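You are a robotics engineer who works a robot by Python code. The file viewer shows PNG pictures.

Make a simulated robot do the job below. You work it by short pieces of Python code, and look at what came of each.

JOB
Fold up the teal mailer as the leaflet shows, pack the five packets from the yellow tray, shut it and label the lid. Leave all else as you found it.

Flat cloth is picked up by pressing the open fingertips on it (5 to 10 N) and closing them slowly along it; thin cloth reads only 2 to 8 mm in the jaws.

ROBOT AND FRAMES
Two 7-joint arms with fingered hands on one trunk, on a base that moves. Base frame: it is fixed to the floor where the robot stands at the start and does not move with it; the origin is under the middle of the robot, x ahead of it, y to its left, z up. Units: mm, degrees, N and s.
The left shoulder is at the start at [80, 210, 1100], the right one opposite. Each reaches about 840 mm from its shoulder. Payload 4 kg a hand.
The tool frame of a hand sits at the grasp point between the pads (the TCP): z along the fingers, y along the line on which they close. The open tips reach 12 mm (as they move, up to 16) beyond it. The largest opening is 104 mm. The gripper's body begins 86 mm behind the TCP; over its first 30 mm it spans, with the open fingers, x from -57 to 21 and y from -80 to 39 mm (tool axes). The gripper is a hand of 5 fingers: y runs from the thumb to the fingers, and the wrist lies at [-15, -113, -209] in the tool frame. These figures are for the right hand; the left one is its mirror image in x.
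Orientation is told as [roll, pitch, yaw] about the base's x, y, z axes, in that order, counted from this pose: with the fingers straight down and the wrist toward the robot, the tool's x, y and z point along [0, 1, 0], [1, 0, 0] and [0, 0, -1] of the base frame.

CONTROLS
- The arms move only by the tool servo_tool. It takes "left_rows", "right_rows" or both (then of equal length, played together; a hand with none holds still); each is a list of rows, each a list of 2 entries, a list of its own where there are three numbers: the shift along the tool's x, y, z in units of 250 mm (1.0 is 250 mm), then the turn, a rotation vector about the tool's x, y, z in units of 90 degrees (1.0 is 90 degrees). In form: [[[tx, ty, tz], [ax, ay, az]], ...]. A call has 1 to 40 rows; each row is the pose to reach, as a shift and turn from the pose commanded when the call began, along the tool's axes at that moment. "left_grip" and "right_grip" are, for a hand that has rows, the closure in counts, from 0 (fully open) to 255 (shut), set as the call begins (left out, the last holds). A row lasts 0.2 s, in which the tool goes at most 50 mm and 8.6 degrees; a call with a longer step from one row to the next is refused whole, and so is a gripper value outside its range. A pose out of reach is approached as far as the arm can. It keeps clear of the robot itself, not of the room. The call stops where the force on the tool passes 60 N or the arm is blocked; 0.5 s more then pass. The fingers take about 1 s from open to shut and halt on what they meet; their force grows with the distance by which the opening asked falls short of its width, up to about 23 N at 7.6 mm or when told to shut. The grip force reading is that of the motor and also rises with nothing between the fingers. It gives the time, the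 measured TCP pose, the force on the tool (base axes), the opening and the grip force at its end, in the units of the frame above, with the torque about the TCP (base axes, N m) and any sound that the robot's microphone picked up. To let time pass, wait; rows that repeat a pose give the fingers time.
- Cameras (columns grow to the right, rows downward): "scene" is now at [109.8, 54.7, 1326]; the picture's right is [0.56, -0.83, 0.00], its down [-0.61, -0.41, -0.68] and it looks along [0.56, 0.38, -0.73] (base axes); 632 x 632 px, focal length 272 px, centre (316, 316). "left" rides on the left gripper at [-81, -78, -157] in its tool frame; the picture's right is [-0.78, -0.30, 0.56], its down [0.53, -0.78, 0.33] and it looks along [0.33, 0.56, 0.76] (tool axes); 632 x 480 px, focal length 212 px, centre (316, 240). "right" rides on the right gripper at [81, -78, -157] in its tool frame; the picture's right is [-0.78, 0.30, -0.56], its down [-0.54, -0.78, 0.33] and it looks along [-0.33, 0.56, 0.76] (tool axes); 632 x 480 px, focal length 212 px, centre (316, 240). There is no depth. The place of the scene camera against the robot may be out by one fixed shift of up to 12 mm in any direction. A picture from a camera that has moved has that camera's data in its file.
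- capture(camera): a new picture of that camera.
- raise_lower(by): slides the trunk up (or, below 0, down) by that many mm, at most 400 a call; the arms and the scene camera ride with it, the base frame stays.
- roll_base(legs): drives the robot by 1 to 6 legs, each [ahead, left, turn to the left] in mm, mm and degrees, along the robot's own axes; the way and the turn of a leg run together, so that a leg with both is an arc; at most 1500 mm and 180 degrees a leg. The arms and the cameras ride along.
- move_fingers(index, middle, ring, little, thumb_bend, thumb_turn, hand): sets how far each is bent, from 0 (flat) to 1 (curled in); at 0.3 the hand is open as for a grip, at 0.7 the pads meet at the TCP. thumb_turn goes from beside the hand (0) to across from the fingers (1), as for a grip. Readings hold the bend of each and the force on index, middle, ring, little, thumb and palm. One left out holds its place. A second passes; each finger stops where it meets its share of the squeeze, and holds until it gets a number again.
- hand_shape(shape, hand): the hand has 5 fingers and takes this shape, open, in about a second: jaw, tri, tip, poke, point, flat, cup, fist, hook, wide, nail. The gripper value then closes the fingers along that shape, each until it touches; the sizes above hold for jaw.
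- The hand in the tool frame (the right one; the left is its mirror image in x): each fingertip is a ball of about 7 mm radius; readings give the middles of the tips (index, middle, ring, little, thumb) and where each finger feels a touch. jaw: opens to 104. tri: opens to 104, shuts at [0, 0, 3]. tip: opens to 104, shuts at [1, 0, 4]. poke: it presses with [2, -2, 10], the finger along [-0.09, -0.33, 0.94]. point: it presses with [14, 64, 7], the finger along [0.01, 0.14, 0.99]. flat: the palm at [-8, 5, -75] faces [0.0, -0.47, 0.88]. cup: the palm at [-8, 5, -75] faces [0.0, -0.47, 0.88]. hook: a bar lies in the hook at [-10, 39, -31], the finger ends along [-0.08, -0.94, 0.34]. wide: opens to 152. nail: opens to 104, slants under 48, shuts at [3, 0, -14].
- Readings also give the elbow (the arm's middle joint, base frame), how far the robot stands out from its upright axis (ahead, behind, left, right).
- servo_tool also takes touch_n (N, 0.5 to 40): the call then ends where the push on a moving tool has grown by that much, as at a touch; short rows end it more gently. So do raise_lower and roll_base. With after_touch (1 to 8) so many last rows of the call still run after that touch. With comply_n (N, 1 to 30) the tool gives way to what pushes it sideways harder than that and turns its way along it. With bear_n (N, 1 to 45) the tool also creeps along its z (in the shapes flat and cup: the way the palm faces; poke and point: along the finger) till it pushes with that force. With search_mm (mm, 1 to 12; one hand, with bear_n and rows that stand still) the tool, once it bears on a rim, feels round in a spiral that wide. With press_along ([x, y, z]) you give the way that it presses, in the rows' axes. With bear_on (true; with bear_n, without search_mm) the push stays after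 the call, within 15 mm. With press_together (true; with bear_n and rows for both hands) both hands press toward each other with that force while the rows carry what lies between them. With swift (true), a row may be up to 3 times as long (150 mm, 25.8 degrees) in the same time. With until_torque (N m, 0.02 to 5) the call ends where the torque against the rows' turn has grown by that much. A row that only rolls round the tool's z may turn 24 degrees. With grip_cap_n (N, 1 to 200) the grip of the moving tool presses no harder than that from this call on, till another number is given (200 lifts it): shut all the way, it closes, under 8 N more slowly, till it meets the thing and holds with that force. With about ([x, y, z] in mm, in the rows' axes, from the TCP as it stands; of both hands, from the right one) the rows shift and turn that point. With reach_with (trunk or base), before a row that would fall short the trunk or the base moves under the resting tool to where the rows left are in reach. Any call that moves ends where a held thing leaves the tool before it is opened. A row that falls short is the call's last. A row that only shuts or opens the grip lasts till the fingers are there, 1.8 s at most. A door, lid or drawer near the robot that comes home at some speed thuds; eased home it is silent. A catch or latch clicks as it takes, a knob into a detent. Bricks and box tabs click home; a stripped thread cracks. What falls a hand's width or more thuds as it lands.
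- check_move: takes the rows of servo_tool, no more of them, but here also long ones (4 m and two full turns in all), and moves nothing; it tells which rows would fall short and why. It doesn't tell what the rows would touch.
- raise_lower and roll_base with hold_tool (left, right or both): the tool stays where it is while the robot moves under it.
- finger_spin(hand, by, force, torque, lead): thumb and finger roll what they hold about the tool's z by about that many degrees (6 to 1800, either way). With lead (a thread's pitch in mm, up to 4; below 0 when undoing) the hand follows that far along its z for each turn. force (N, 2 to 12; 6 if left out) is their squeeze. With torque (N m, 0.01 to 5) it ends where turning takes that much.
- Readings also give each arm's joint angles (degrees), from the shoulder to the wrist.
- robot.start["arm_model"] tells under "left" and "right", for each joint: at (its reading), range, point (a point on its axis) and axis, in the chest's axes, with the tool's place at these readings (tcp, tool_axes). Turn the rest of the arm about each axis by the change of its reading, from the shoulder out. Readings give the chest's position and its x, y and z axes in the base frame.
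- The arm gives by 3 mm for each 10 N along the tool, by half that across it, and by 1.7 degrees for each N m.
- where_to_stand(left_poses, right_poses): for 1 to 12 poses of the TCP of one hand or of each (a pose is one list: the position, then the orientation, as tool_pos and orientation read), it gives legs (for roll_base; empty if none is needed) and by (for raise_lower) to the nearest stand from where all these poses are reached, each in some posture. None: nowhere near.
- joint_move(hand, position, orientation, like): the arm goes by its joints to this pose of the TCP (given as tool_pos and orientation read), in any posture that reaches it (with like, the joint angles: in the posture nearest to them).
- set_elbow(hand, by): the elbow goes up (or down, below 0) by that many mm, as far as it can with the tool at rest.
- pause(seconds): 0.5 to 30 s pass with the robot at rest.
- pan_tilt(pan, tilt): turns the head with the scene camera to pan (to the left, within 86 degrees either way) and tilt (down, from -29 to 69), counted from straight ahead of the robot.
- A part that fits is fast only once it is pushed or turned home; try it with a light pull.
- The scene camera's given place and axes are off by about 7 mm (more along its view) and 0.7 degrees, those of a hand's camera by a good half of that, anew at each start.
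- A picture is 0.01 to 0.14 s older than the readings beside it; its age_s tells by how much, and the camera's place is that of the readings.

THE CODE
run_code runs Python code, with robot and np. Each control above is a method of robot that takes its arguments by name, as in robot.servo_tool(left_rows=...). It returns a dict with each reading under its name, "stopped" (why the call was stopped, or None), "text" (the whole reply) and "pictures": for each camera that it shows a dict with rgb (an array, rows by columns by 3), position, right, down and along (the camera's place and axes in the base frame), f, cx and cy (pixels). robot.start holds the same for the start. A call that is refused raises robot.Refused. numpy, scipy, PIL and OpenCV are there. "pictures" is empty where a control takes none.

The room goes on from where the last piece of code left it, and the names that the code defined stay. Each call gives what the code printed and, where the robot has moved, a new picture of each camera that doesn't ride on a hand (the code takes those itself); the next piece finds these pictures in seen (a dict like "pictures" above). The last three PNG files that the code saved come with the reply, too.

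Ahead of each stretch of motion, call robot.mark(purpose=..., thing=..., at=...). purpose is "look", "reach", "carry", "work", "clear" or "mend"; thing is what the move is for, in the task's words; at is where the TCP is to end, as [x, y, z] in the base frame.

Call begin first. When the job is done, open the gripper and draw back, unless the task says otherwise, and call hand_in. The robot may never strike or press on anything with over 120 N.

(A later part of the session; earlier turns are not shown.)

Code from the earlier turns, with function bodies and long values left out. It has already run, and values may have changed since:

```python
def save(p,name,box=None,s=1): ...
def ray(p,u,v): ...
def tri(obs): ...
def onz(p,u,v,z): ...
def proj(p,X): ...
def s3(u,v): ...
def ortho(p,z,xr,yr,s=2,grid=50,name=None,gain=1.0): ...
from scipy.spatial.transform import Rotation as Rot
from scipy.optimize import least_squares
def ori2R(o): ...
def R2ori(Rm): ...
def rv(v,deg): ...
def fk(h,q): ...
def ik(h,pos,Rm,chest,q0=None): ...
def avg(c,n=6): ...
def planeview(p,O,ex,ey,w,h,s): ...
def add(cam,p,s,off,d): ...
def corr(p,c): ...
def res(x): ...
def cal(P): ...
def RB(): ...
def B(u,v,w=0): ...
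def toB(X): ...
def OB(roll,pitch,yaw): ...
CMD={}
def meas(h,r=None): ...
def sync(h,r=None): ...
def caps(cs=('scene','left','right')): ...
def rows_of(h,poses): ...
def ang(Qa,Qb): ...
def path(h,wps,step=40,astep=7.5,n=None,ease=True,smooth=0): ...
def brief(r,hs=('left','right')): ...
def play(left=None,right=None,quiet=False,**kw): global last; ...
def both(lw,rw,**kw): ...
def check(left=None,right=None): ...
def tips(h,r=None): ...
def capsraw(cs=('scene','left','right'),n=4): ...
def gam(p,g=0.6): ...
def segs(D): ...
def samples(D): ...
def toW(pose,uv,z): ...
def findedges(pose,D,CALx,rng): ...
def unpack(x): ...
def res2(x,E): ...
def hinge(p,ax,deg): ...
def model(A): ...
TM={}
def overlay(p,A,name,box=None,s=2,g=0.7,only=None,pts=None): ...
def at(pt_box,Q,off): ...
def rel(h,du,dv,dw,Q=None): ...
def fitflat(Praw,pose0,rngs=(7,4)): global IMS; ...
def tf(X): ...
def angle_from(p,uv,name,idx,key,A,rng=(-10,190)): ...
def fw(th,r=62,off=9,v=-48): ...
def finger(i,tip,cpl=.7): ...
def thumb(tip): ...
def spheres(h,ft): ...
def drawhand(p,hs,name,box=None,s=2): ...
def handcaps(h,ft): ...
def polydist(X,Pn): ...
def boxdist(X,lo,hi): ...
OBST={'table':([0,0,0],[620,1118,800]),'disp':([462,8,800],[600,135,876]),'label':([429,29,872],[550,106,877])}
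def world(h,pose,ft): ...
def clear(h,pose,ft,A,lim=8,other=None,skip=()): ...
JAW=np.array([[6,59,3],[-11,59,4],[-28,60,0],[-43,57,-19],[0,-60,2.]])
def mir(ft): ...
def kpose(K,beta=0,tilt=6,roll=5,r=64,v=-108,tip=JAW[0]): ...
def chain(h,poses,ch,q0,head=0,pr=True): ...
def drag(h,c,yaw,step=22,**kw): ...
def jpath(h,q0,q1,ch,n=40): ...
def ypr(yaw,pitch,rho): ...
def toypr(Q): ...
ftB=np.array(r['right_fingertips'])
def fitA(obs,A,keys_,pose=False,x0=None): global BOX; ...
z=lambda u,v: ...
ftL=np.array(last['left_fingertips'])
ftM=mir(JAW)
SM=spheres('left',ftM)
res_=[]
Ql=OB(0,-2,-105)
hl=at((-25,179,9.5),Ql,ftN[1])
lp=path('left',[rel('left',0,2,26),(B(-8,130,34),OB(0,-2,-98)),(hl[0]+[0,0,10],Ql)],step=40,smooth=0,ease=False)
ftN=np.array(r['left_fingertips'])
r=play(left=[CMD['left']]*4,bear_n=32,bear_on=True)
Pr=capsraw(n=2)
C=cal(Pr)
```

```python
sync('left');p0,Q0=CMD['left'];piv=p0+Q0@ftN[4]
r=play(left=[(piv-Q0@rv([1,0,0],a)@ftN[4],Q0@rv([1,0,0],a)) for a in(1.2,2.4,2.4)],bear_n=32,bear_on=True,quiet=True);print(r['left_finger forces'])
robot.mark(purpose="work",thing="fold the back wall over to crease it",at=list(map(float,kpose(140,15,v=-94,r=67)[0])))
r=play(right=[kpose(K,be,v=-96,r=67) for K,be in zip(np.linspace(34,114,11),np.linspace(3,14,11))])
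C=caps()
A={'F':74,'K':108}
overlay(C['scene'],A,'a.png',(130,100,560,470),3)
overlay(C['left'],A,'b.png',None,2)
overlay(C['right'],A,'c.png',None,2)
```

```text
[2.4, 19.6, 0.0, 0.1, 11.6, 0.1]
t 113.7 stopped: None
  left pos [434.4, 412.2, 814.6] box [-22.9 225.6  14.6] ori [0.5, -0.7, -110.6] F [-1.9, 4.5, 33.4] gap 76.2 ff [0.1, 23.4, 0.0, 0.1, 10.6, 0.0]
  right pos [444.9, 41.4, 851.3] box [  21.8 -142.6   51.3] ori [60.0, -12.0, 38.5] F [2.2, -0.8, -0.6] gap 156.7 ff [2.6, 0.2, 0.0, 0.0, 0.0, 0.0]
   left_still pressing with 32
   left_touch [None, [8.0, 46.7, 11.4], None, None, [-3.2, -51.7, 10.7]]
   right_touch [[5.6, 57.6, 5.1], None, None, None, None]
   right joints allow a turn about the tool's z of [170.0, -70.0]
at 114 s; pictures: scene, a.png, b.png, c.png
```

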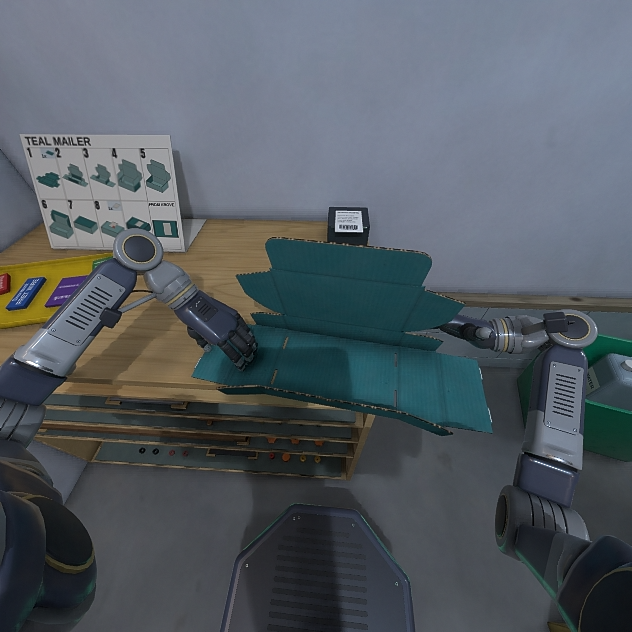

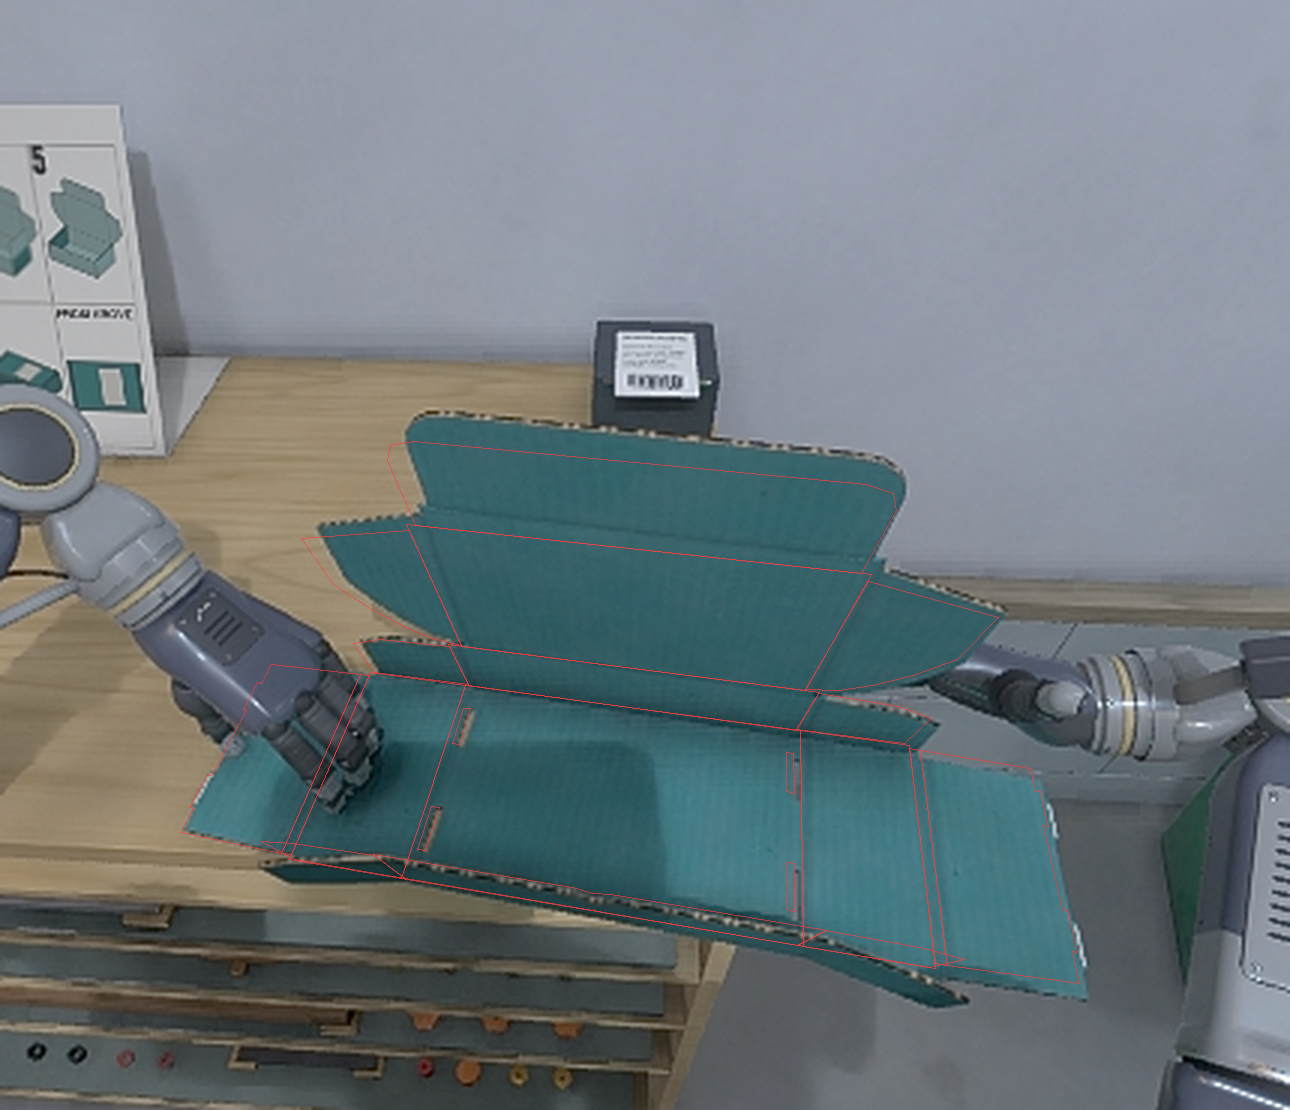

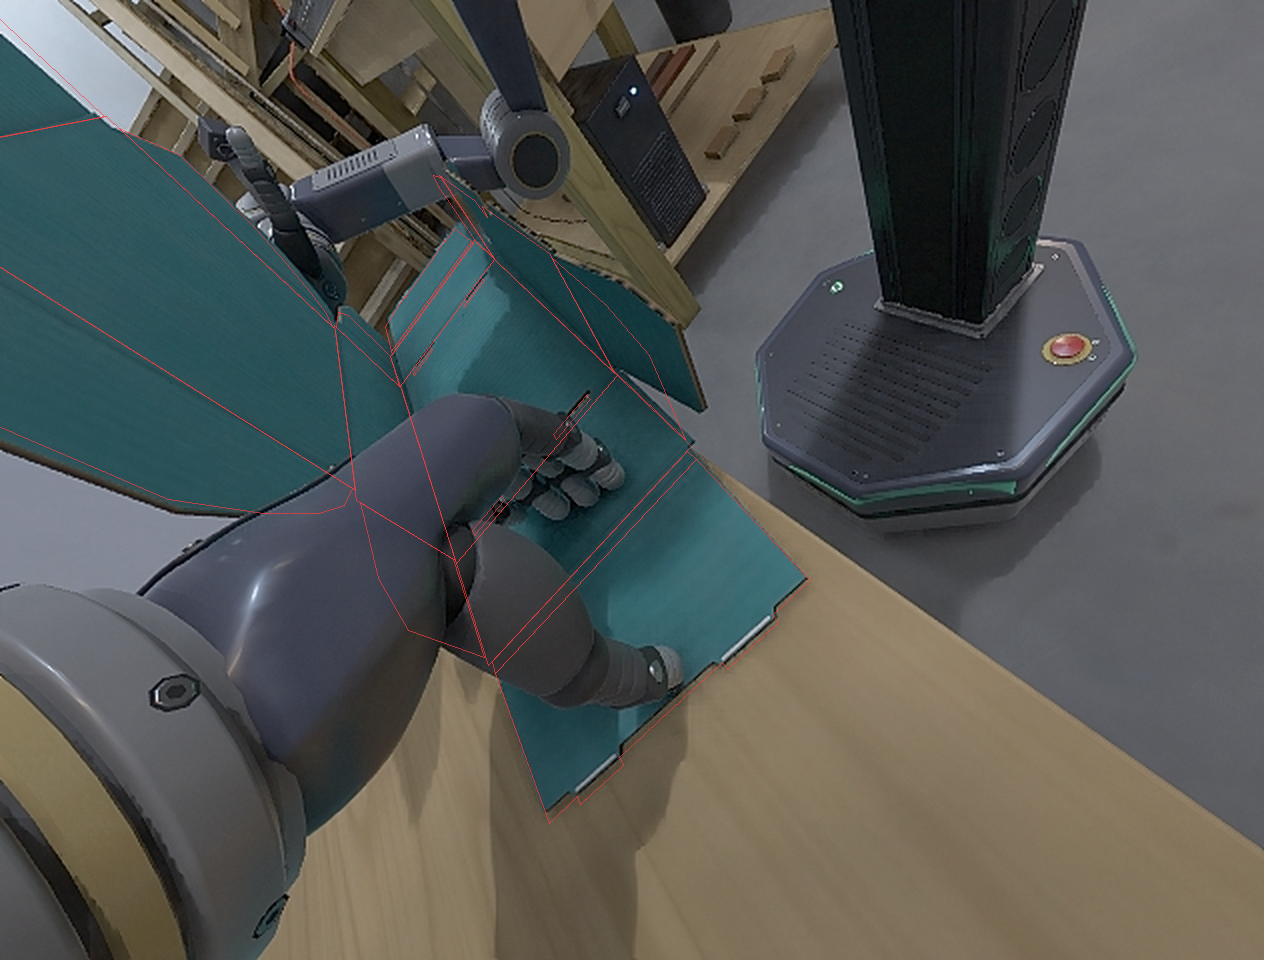

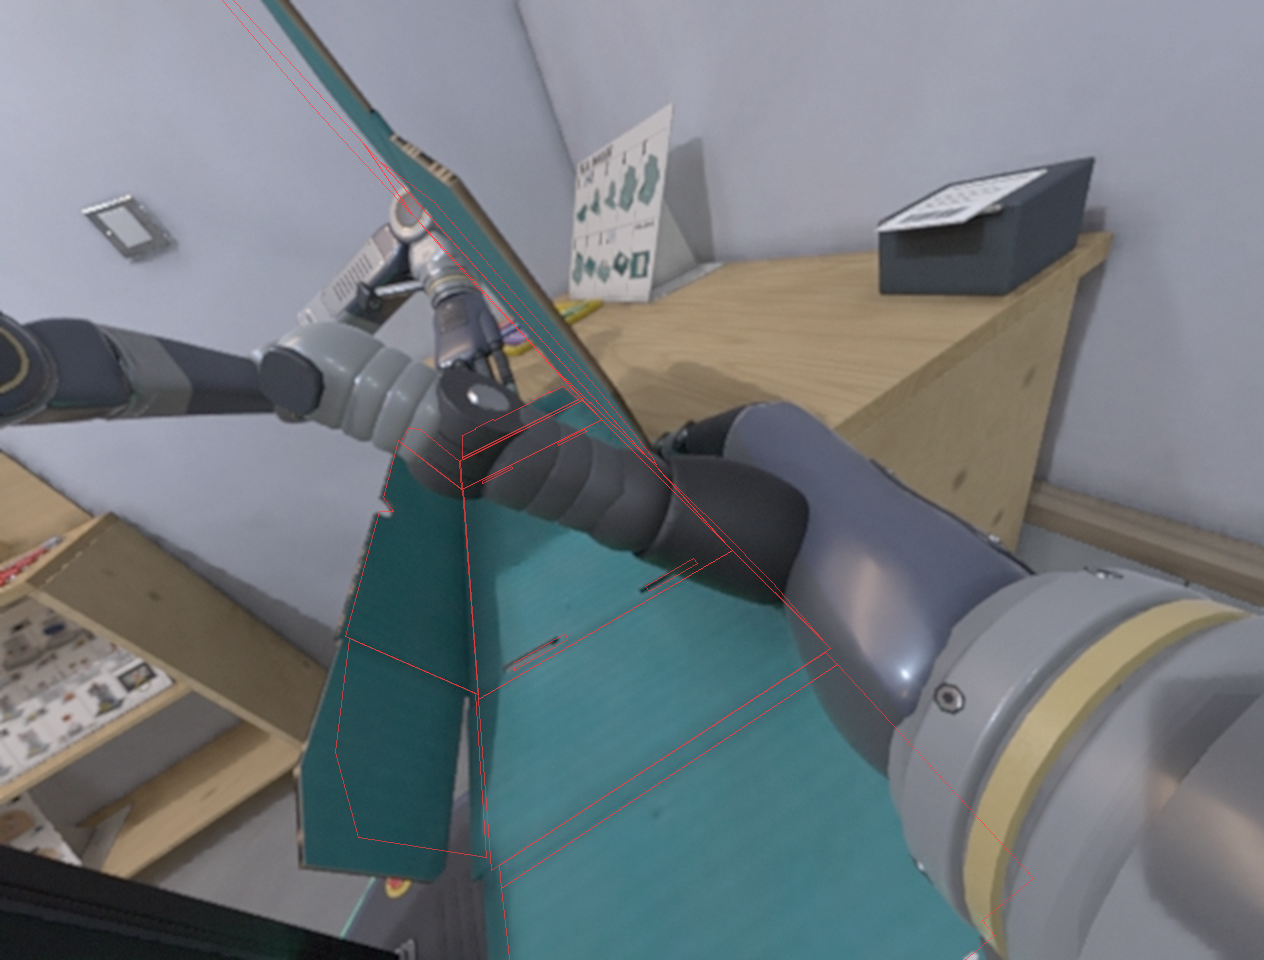

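```python
BOX=dict(c=np.array([433.2,185.6,800.]),yaw=-6.1)
rp=[kpose(K,15,v=-95,r=67) for K in(120,125,130,134,138,142,146)]
check(right=rp)
r=play(right=rp,touch_n=6)
C=caps()
A={'F':74,'K':138}
overlay(C['scene'],A,'a.png',(130,100,560,470),3)
overlay(C['left'],A,'b.png',None,2)
overlay(C['right'],A,'c.png',None,2)
```

```text
every row is in reach
right fingertips at the last pose, as now bent (base frame): [[454.0, 89.0, 846.0], [466.0, 83.0, 836.0], [480.0, 77.0, 831.0], [494.0, 55.0, 835.0], [322.0, -5.0, 900.0]]
t 116.3 stopped: stopped in row 7 (right hand): the force on the tool changed by as much as was asked; the commanded pose now lies on the row's line, as far along as the tool got
  left pos [434.2, 411.6, 813.9] box [-23.  224.8  13.9] ori [0.5, -0.5, -110.8] F [-1.2, -0.1, 32.4] gap 75.8 ff [0.0, 21.8, 0.0, 0.0, 10.0, 0.0]
  right pos [426.6, 44.8, 815.6] box [   8.4 -140.7   15.6] ori [34.7, -32.7, 46.2] F [2.9, -0.5, 2.2] gap 157.0 ff [3.1, 0.7, 0.0, 0.0, 0.1, 0.0]
   left_still pressing with 32
   left_touch [None, [7.7, 46.0, 12.2], None, None, [-2.9, -52.3, 11.3]]
   right_touch [[6.2, 58.3, 4.4], [-9.9, 54.5, 7.9], None, None, None]
   right joints allow a turn about the tool's z of [230.0, -140.0]
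   stopped in row 7 (right hand) the force on the tool changed by as much as was asked; the commanded pose now lies on the row's line, as far along as the tool got
at 116 s; pictures: scene, a.png, b.png, c.png
```

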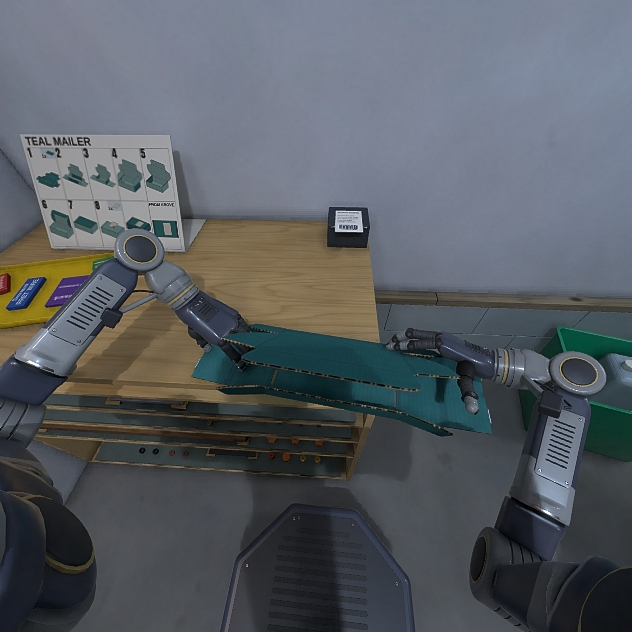

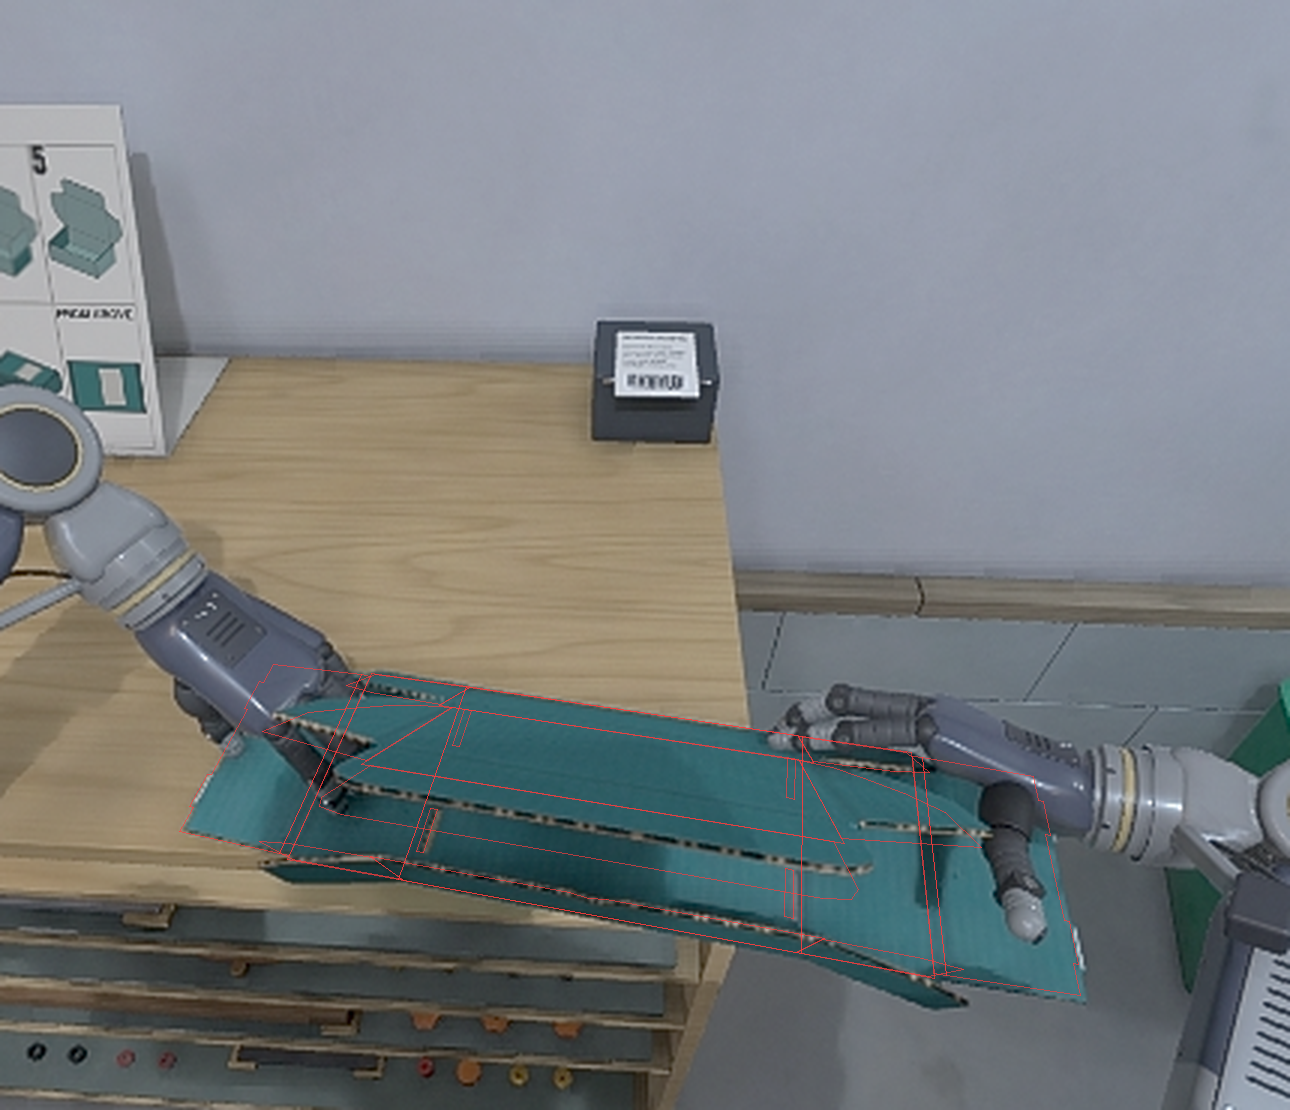

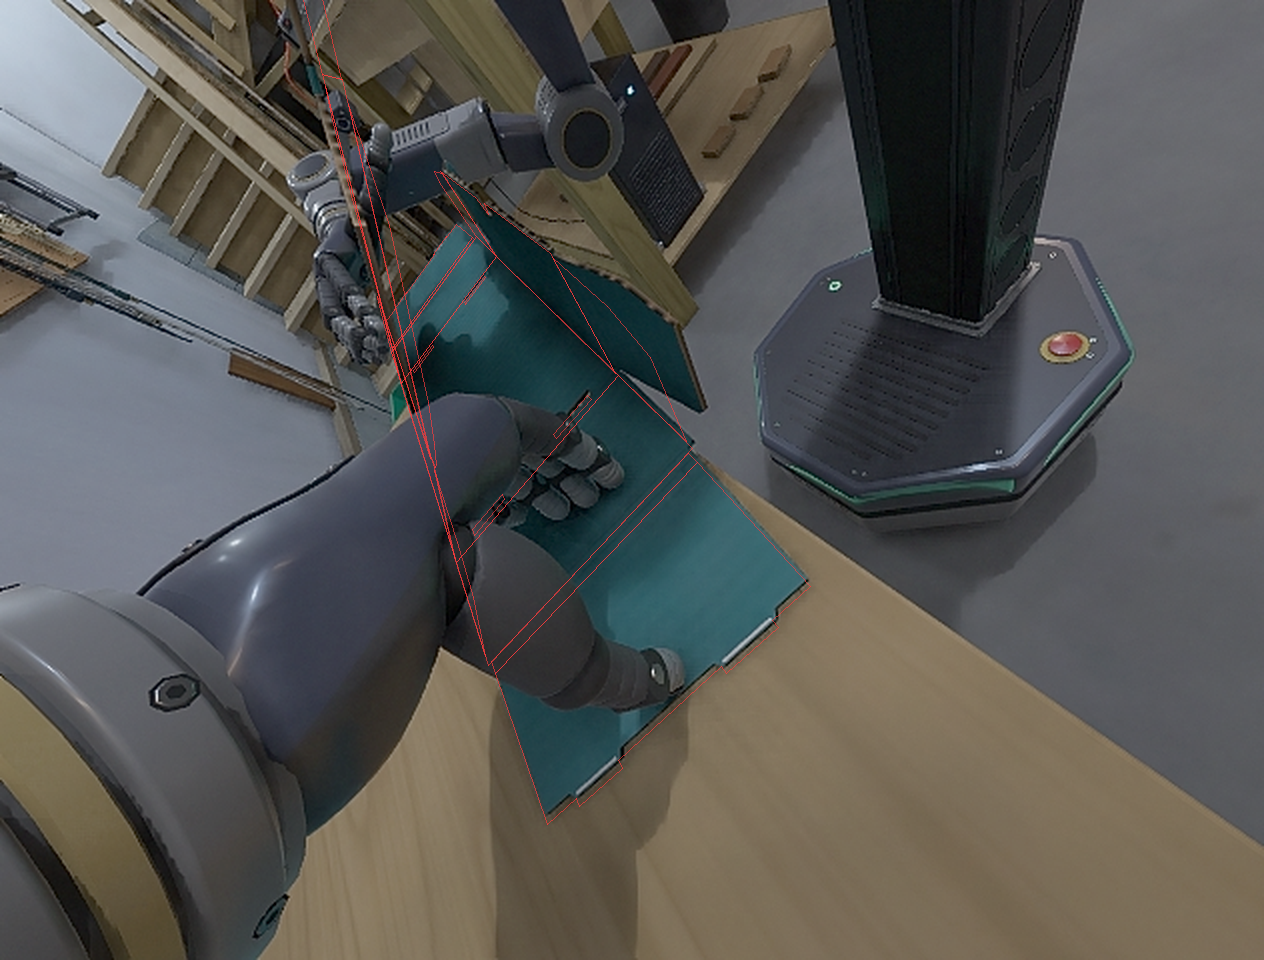

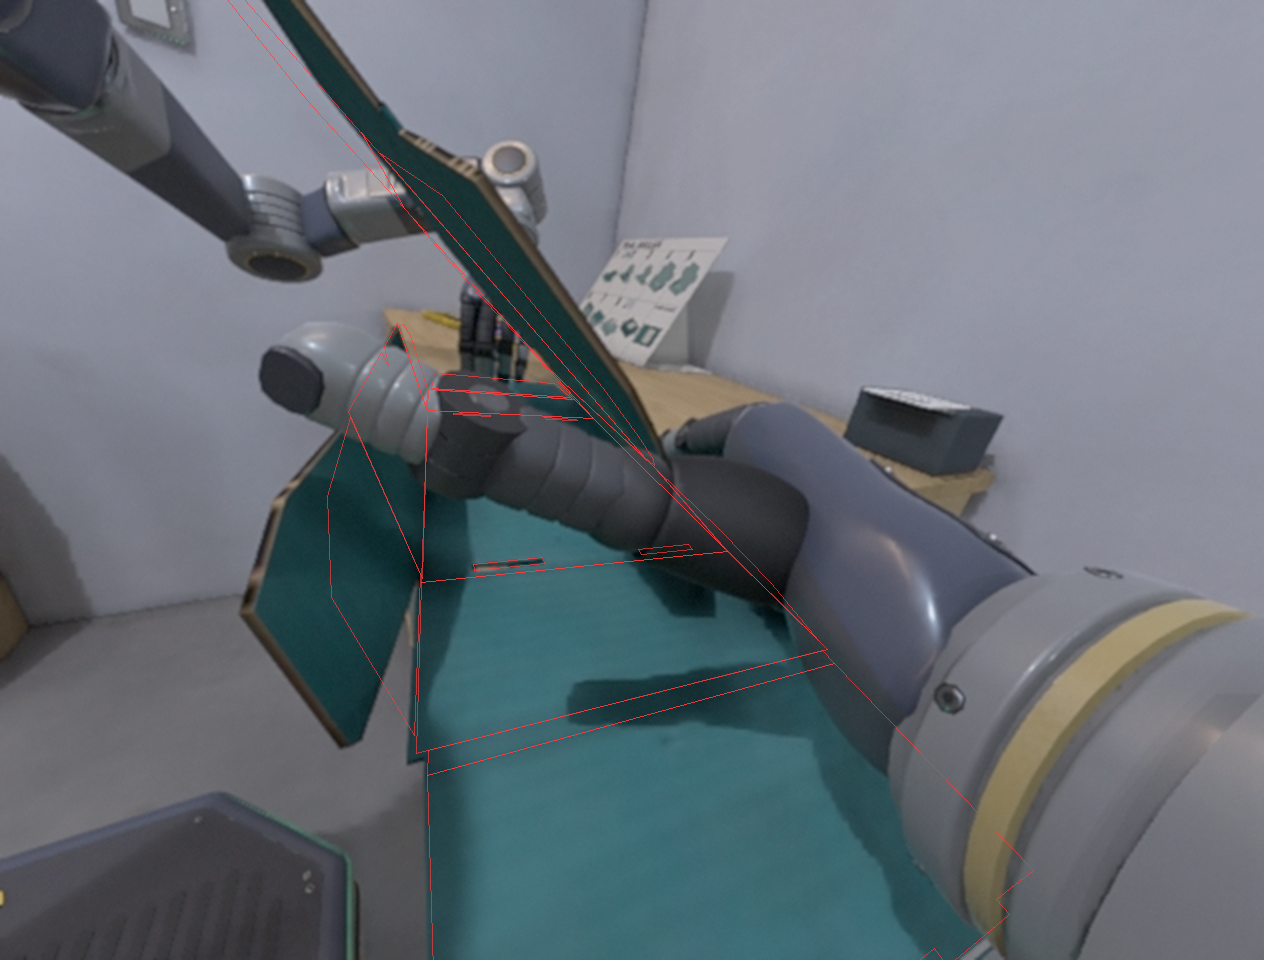

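```python
rp=[kpose(K,be,v=-96,r=66) for K,be in zip(np.linspace(138,58,11),np.linspace(15,12,11))]+[kpose(50,12,v=-110,r=62),kpose(46,12,v=-145,r=56),kpose(46,12,v=-180,r=50)]
r=play(right=rp)
Pr=capsraw(n=3);C=cal(Pr)
A={'F':74,'K':60,'EFl':-15,'EFr':-15}
overlay(C['scene'],A,'a.png',(130,140,560,470),3)
overlay(C['left'],A,'b.png',None,2)
overlay(C['right'],A,'c.png',None,2)
```

```text
t 120.3 stopped: None
  left pos [434.0, 412.0, 813.7] box [-23.3 225.2  13.7] ori [0.4, -0.4, -110.4] F [-1.8, 1.9, 31.6] gap 75.9 ff [0.2, 20.6, 0.0, 0.1, 10.3, 0.0]
  right pos [497.9, -43.4, 857.7] box [  88.7 -220.8   57.7] ori [113.3, 34.2, 49.9] F [0.3, 0.1, -0.5] gap 154.3 ff [0.0, 0.1, 0.0, 0.1, 0.1, 0.0]
   left_still pressing with 32
   left_touch [[-10.3, 49.6, 10.2], [8.4, 47.2, 11.0], None, None, [-3.8, -52.9, 10.1]]
   right joints allow a turn about the tool's z of [20.0, -60.0]
at 120 s; pictures: scene, a.png, b.png, c.png
```

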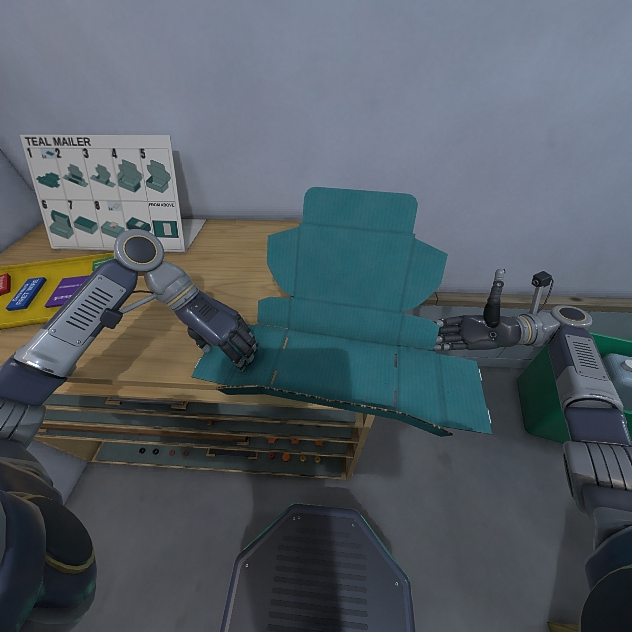

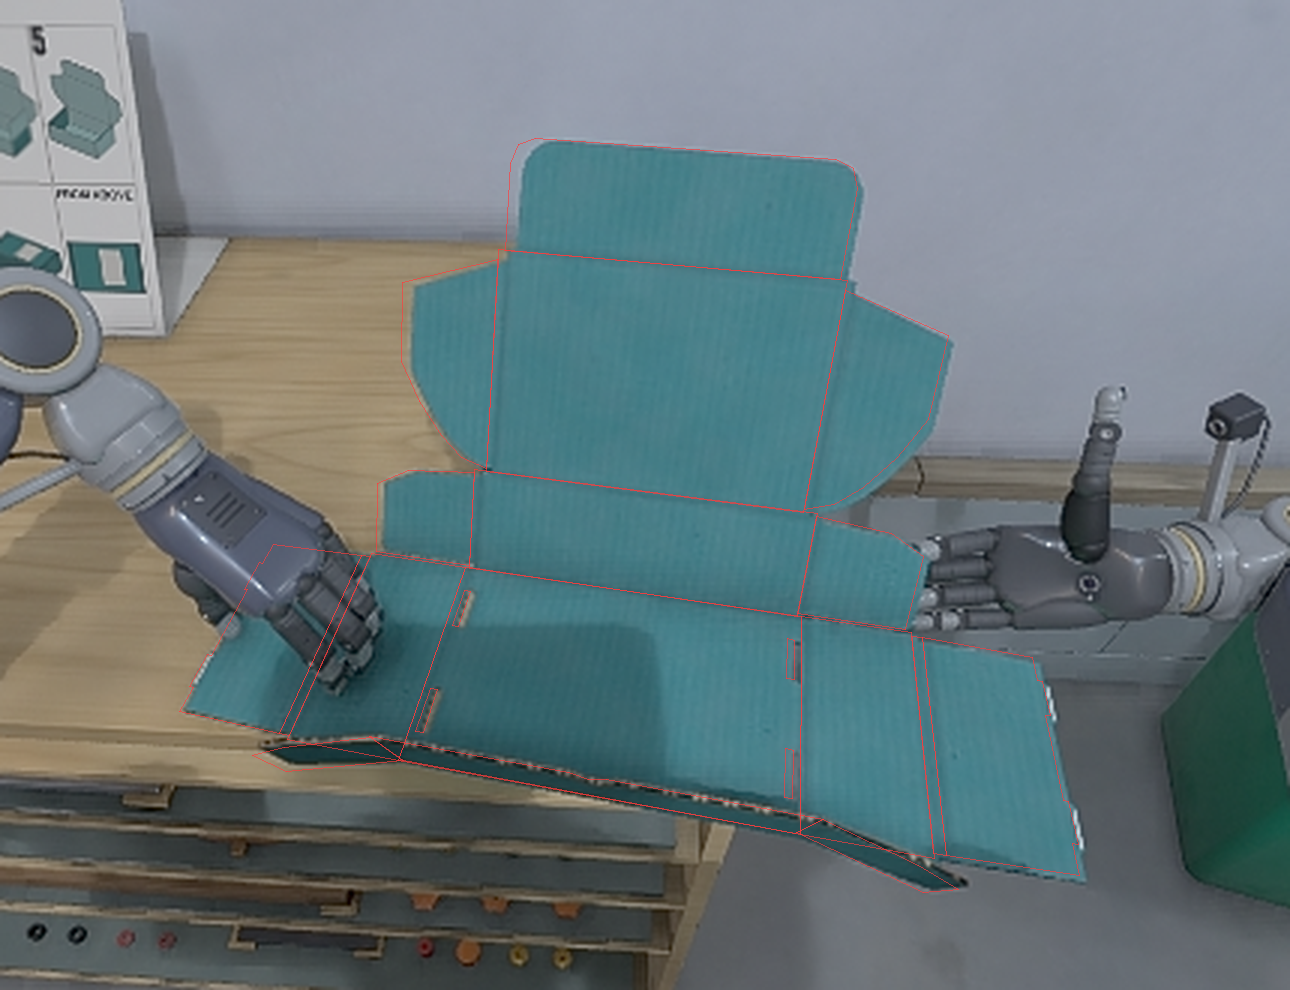

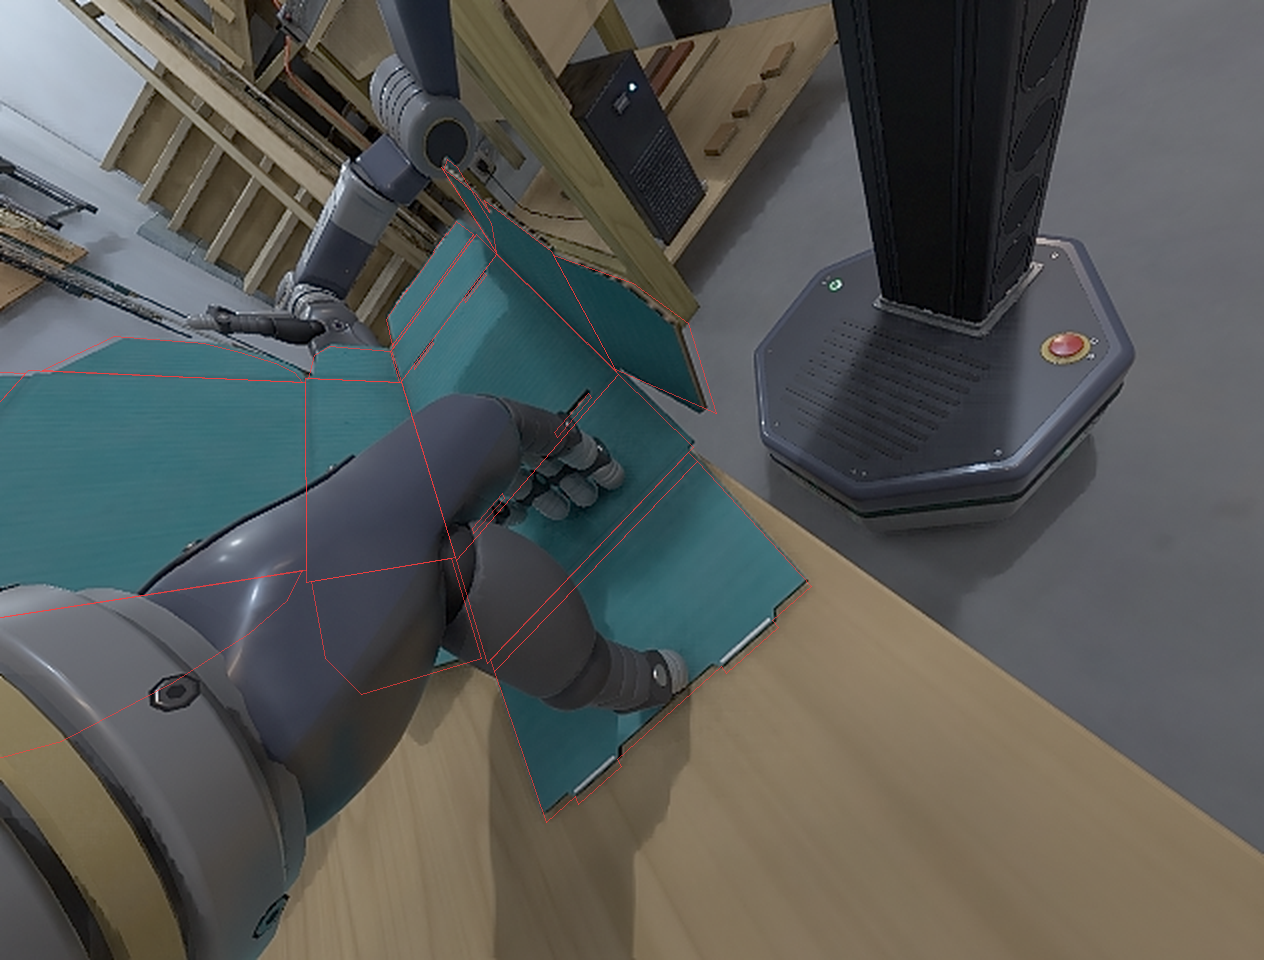

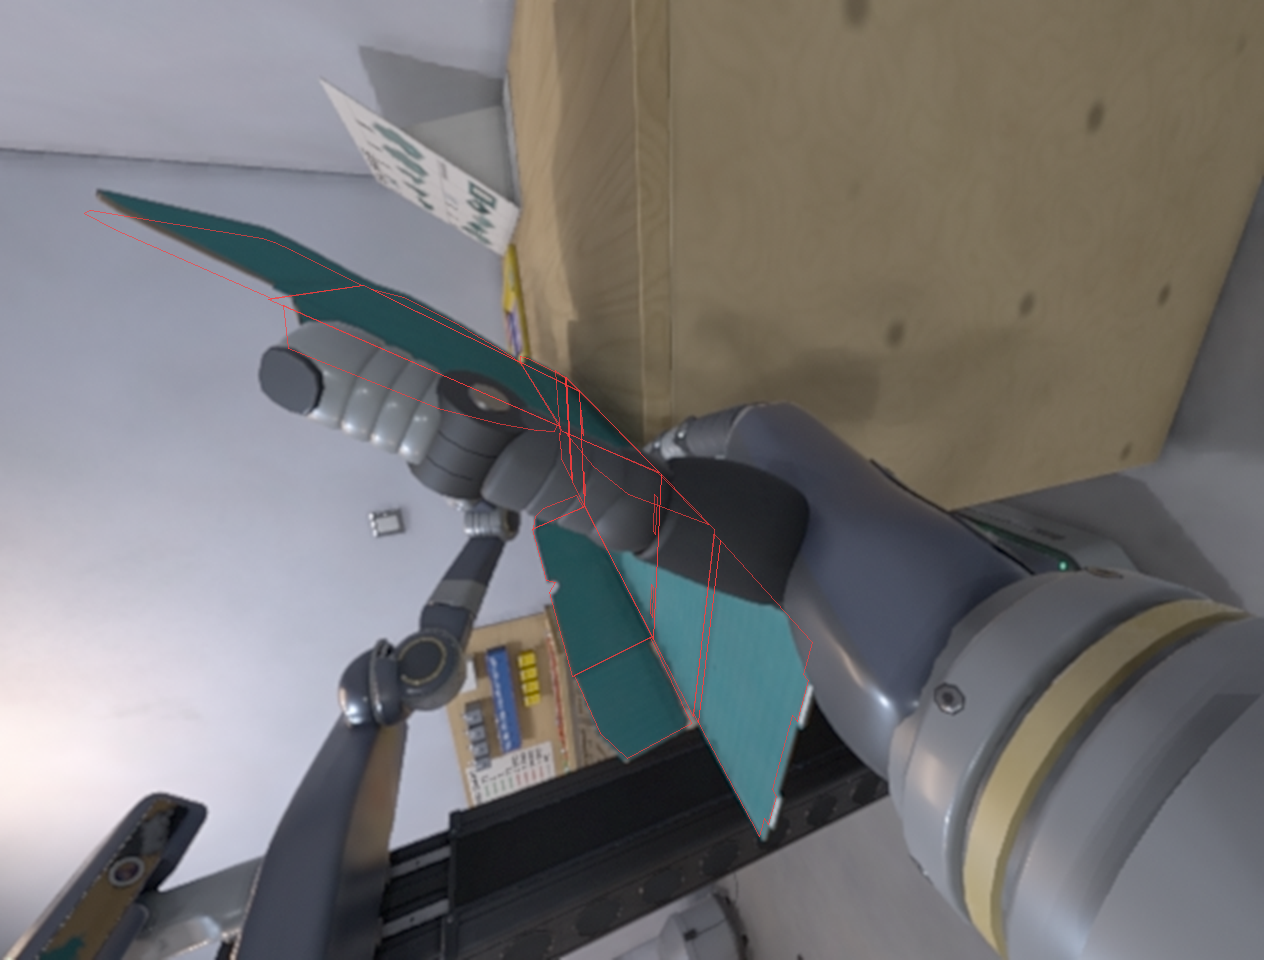

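```python
BOX=dict(c=np.array([433.5,184.2,800.]),yaw=-6.3)
def panelpt(A,name,uv,off):
    model(A);return (TM[name]@np.array([uv[0],uv[1],1+off,1]))[:3]
def optpath(h,ft,fi,states,Qinit,Qnom=None,margin=7,other=None,wsm=1.,wnom=.15,skip=(),prev=None,mfor={}):
    # states: list of (A, touched panel, tip centre in box frame)
    S_,N_=spheres(h,ft);tipn='t.2' if fi==4 else 'f%d.2'%fi;n=len(states)
    Ms=[{k:v for k,v in model(A).items() if not k.startswith('slot') and k not in skip} for A,_,_ in states]
    istip=np.array([x.endswith('.2') for x in N_]);own=N_==tipn
    if other is not None: X2,r2,_=world(*other)
    def pose(i,x): return at(states[i][2],Rot.from_rotvec(x).as_matrix()@Qinit[i],ft[fi])
    def pen(i,x):
        p,Q=pose(i,x);X=p+S_[:,:3]@Q.T;Xb=toB(X);r_=S_[:,3];tot=np.zeros(len(X))
        for k,Pn in Ms[i].items():
            mg=np.where(own,-1 if k==states[i][1] else 1,np.where(istip,0 if k==states[i][1] else margin*.6,3 if k==states[i][1] else margin))+mfor.get(k,0)
            tot+=np.maximum(mg-(polydist(Xb,Pn)-r_),0)
        for k,(lo,hi) in OBST.items():
            if k not in skip: tot+=np.maximum(np.where(own,0,margin)-(boxdist(X,lo,hi)-r_),0)
        if other is not None: tot+=np.maximum(25-(np.linalg.norm(X[:,None]-X2,axis=2)-r_[:,None]-r2).min(1),0)
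        return tot
    xs=np.zeros((n,3));Qnom=Qnom or Qinit
    for it in range(4):
        for i in (range(n) if it%2==0 else range(n-1,-1,-1)):
            nb=[pose(j,xs[j])[1] for j in(i-1,i+1) if 0<=j<n]+([prev] if(i==0 and prev is not None) else [])
            def f(x):
                Q=pose(i,x)[1];d=lambda Q2:np.degrees(Rot.from_matrix(Q@Q2.T).as_rotvec())
                return np.concatenate([pen(i,x)*2]+[d(Q2)*wsm*.3 for Q2 in nb]+[d(Qnom[i])*wnom])
            xs[i]=least_squares(f,xs[i],max_nfev=12,diff_step=None).x
    out=[pose(i,xs[i]) for i in range(n)]
    for (A,pn,_),p in zip(states,out): print({k:round(v) for k,v in A.items() if k in(pn,'K','F')},toB(p[0]),toypr(RB().T@p[1]),clear(h,p,(S_,N_),A,lim=5,other=other,skip=skip)[:5])
    return out
ST={'F':74,'K':60,'L':-2,'EFl':-12,'EFr':-15}
seq=[(64,0),(76,12),(78,35),(71,60),(62,85),(55,105),(50,122),(47,138)]
states=[]
for K,ph in seq:
    A={**ST,'K':K,'EKr':ph};states.append((A,'EKr',panelpt(A,'EKr',(79+52,-121-58),-8.3)))
Qi=[RB()@ypr(90-ph*.0+ (ph>60)*(ph-60)*-.55,-35,120-ph*.35) for K,ph in seq]
import time;t0=time.time()
ekr=optpath('right',ftB,0,states,Qi,prev=CMD['right'][1]);print(time.time()-t0,toypr(RB().T@CMD['right'][1]))
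```

```text
{'F': 74, 'K': 64, 'EKr': 0} [  72.8 -218.3   67.6] [ 98.7 -39.9 118.7] [(0, 'f0.2', 'EKr'), (0, 'f1.2', 'EKr'), (2, 'f2.2', 'EKr')]
{'F': 74, 'K': 76, 'EKr': 12} [  47.  -216.    73.3] [ 95.3 -33.3 109.8] [(0, 'f0.2', 'EKr'), (0, 'f1.2', 'EKr'), (2, 'f2.2', 'EKr'), (4, 'f3.2', 'Ir')]
{'F': 74, 'K': 78, 'EKr': 35} [  19.2 -206.9   74.7] [ 89.7 -32.9 104.5] [(0, 'f0.2', 'EKr'), (3, 'f1.2', 'EKr')]
{'F': 74, 'K': 71, 'EKr': 60} [   4.  -187.6   78.3] [ 83.8 -32.4  98.4] [(0, 'f0.2', 'EKr')]
{'F': 74, 'K': 62, 'EKr': 85} [   0.9 -159.4   82.7] [ 75.9 -31.6  92. ] [(0, 'f0.2', 'EKr')]
{'F': 74, 'K': 55, 'EKr': 105} [   6.1 -133.1   82.7] [ 67.7 -30.1  86.2] [(0, 'f0.2', 'EKr'), (4, 'f1.2', 'EKr')]
{'F': 74, 'K': 50, 'EKr': 122} [  14.5 -110.7   79.5] [ 60.3 -27.5  81.3] [(0, 'f0.2', 'EKr'), (2, 'f1.2', 'EKr'), (4, 'f2.2', 'EKr')]
{'F': 74, 'K': 47, 'EKr': 138} [ 23.9 -92.3  75.1] [ 54.6 -22.5  77.9] [(-1, 'f1.2', 'EKr'), (0, 'f0.2', 'EKr'), (0, 'f2.2', 'EKr')]
3.8082854747772217 [102.9 -48.4 130.1]
at 120 s; pictures: none, as the robot has not moved
```

```python
rp=path('right',ekr[:7],step=18,astep=7,smooth=1);print(len(rp));check(right=rp+path('right',ekr,step=18)[-2:])
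robot.mark(purpose="work",thing="fold the right back ear in",at=list(map(float,ekr[-1][0])))
r=play(right=rp)
A={**ST,'K':50,'EKr':122}
C=caps();overlay(C['scene'],A,'a.png',(230,180,560,470),4,pts=tips('right'));overlay(C['left'],A,'b.png',(60,80,360,300),4,pts=tips('right'))
```

```text
13
every row is in reach
right fingertips at the last pose, as now bent (base frame): [[505.0, 93.0, 869.0], [503.0, 84.0, 854.0], [502.0, 74.0, 842.0], [497.0, 48.0, 839.0], [426.0, 72.0, 1017.0]]
t 124.1 stopped: None
  left pos [433.7, 412.1, 814.1] box [-24.8 226.5  14.1] ori [0.5, -0.4, -110.1] F [-1.6, 1.3, 32.7] gap 79.6 ff [0.1, 22.8, 0.1, 0.0, 9.3, 0.1]
  right pos [435.7, 74.9, 879.9] box [  14.2 -108.4   79.9] ori [64.7, 9.0, 2.0] F [-0.1, -0.8, 0.2] gap 154.3 ff [0.7, 0.0, 0.0, 0.0, 0.0, 0.0]
   left_still pressing with 32
   left_touch [None, [7.3, 47.5, 11.9], None, None, [-3.1, -53.1, 11.1]]
   right_touch [[9.4, 64.7, 7.7], None, None, None, None]
   right joints allow a turn about the tool's z of [170.0, -190.0]
at 124 s; pictures: scene, a.png, b.png
```

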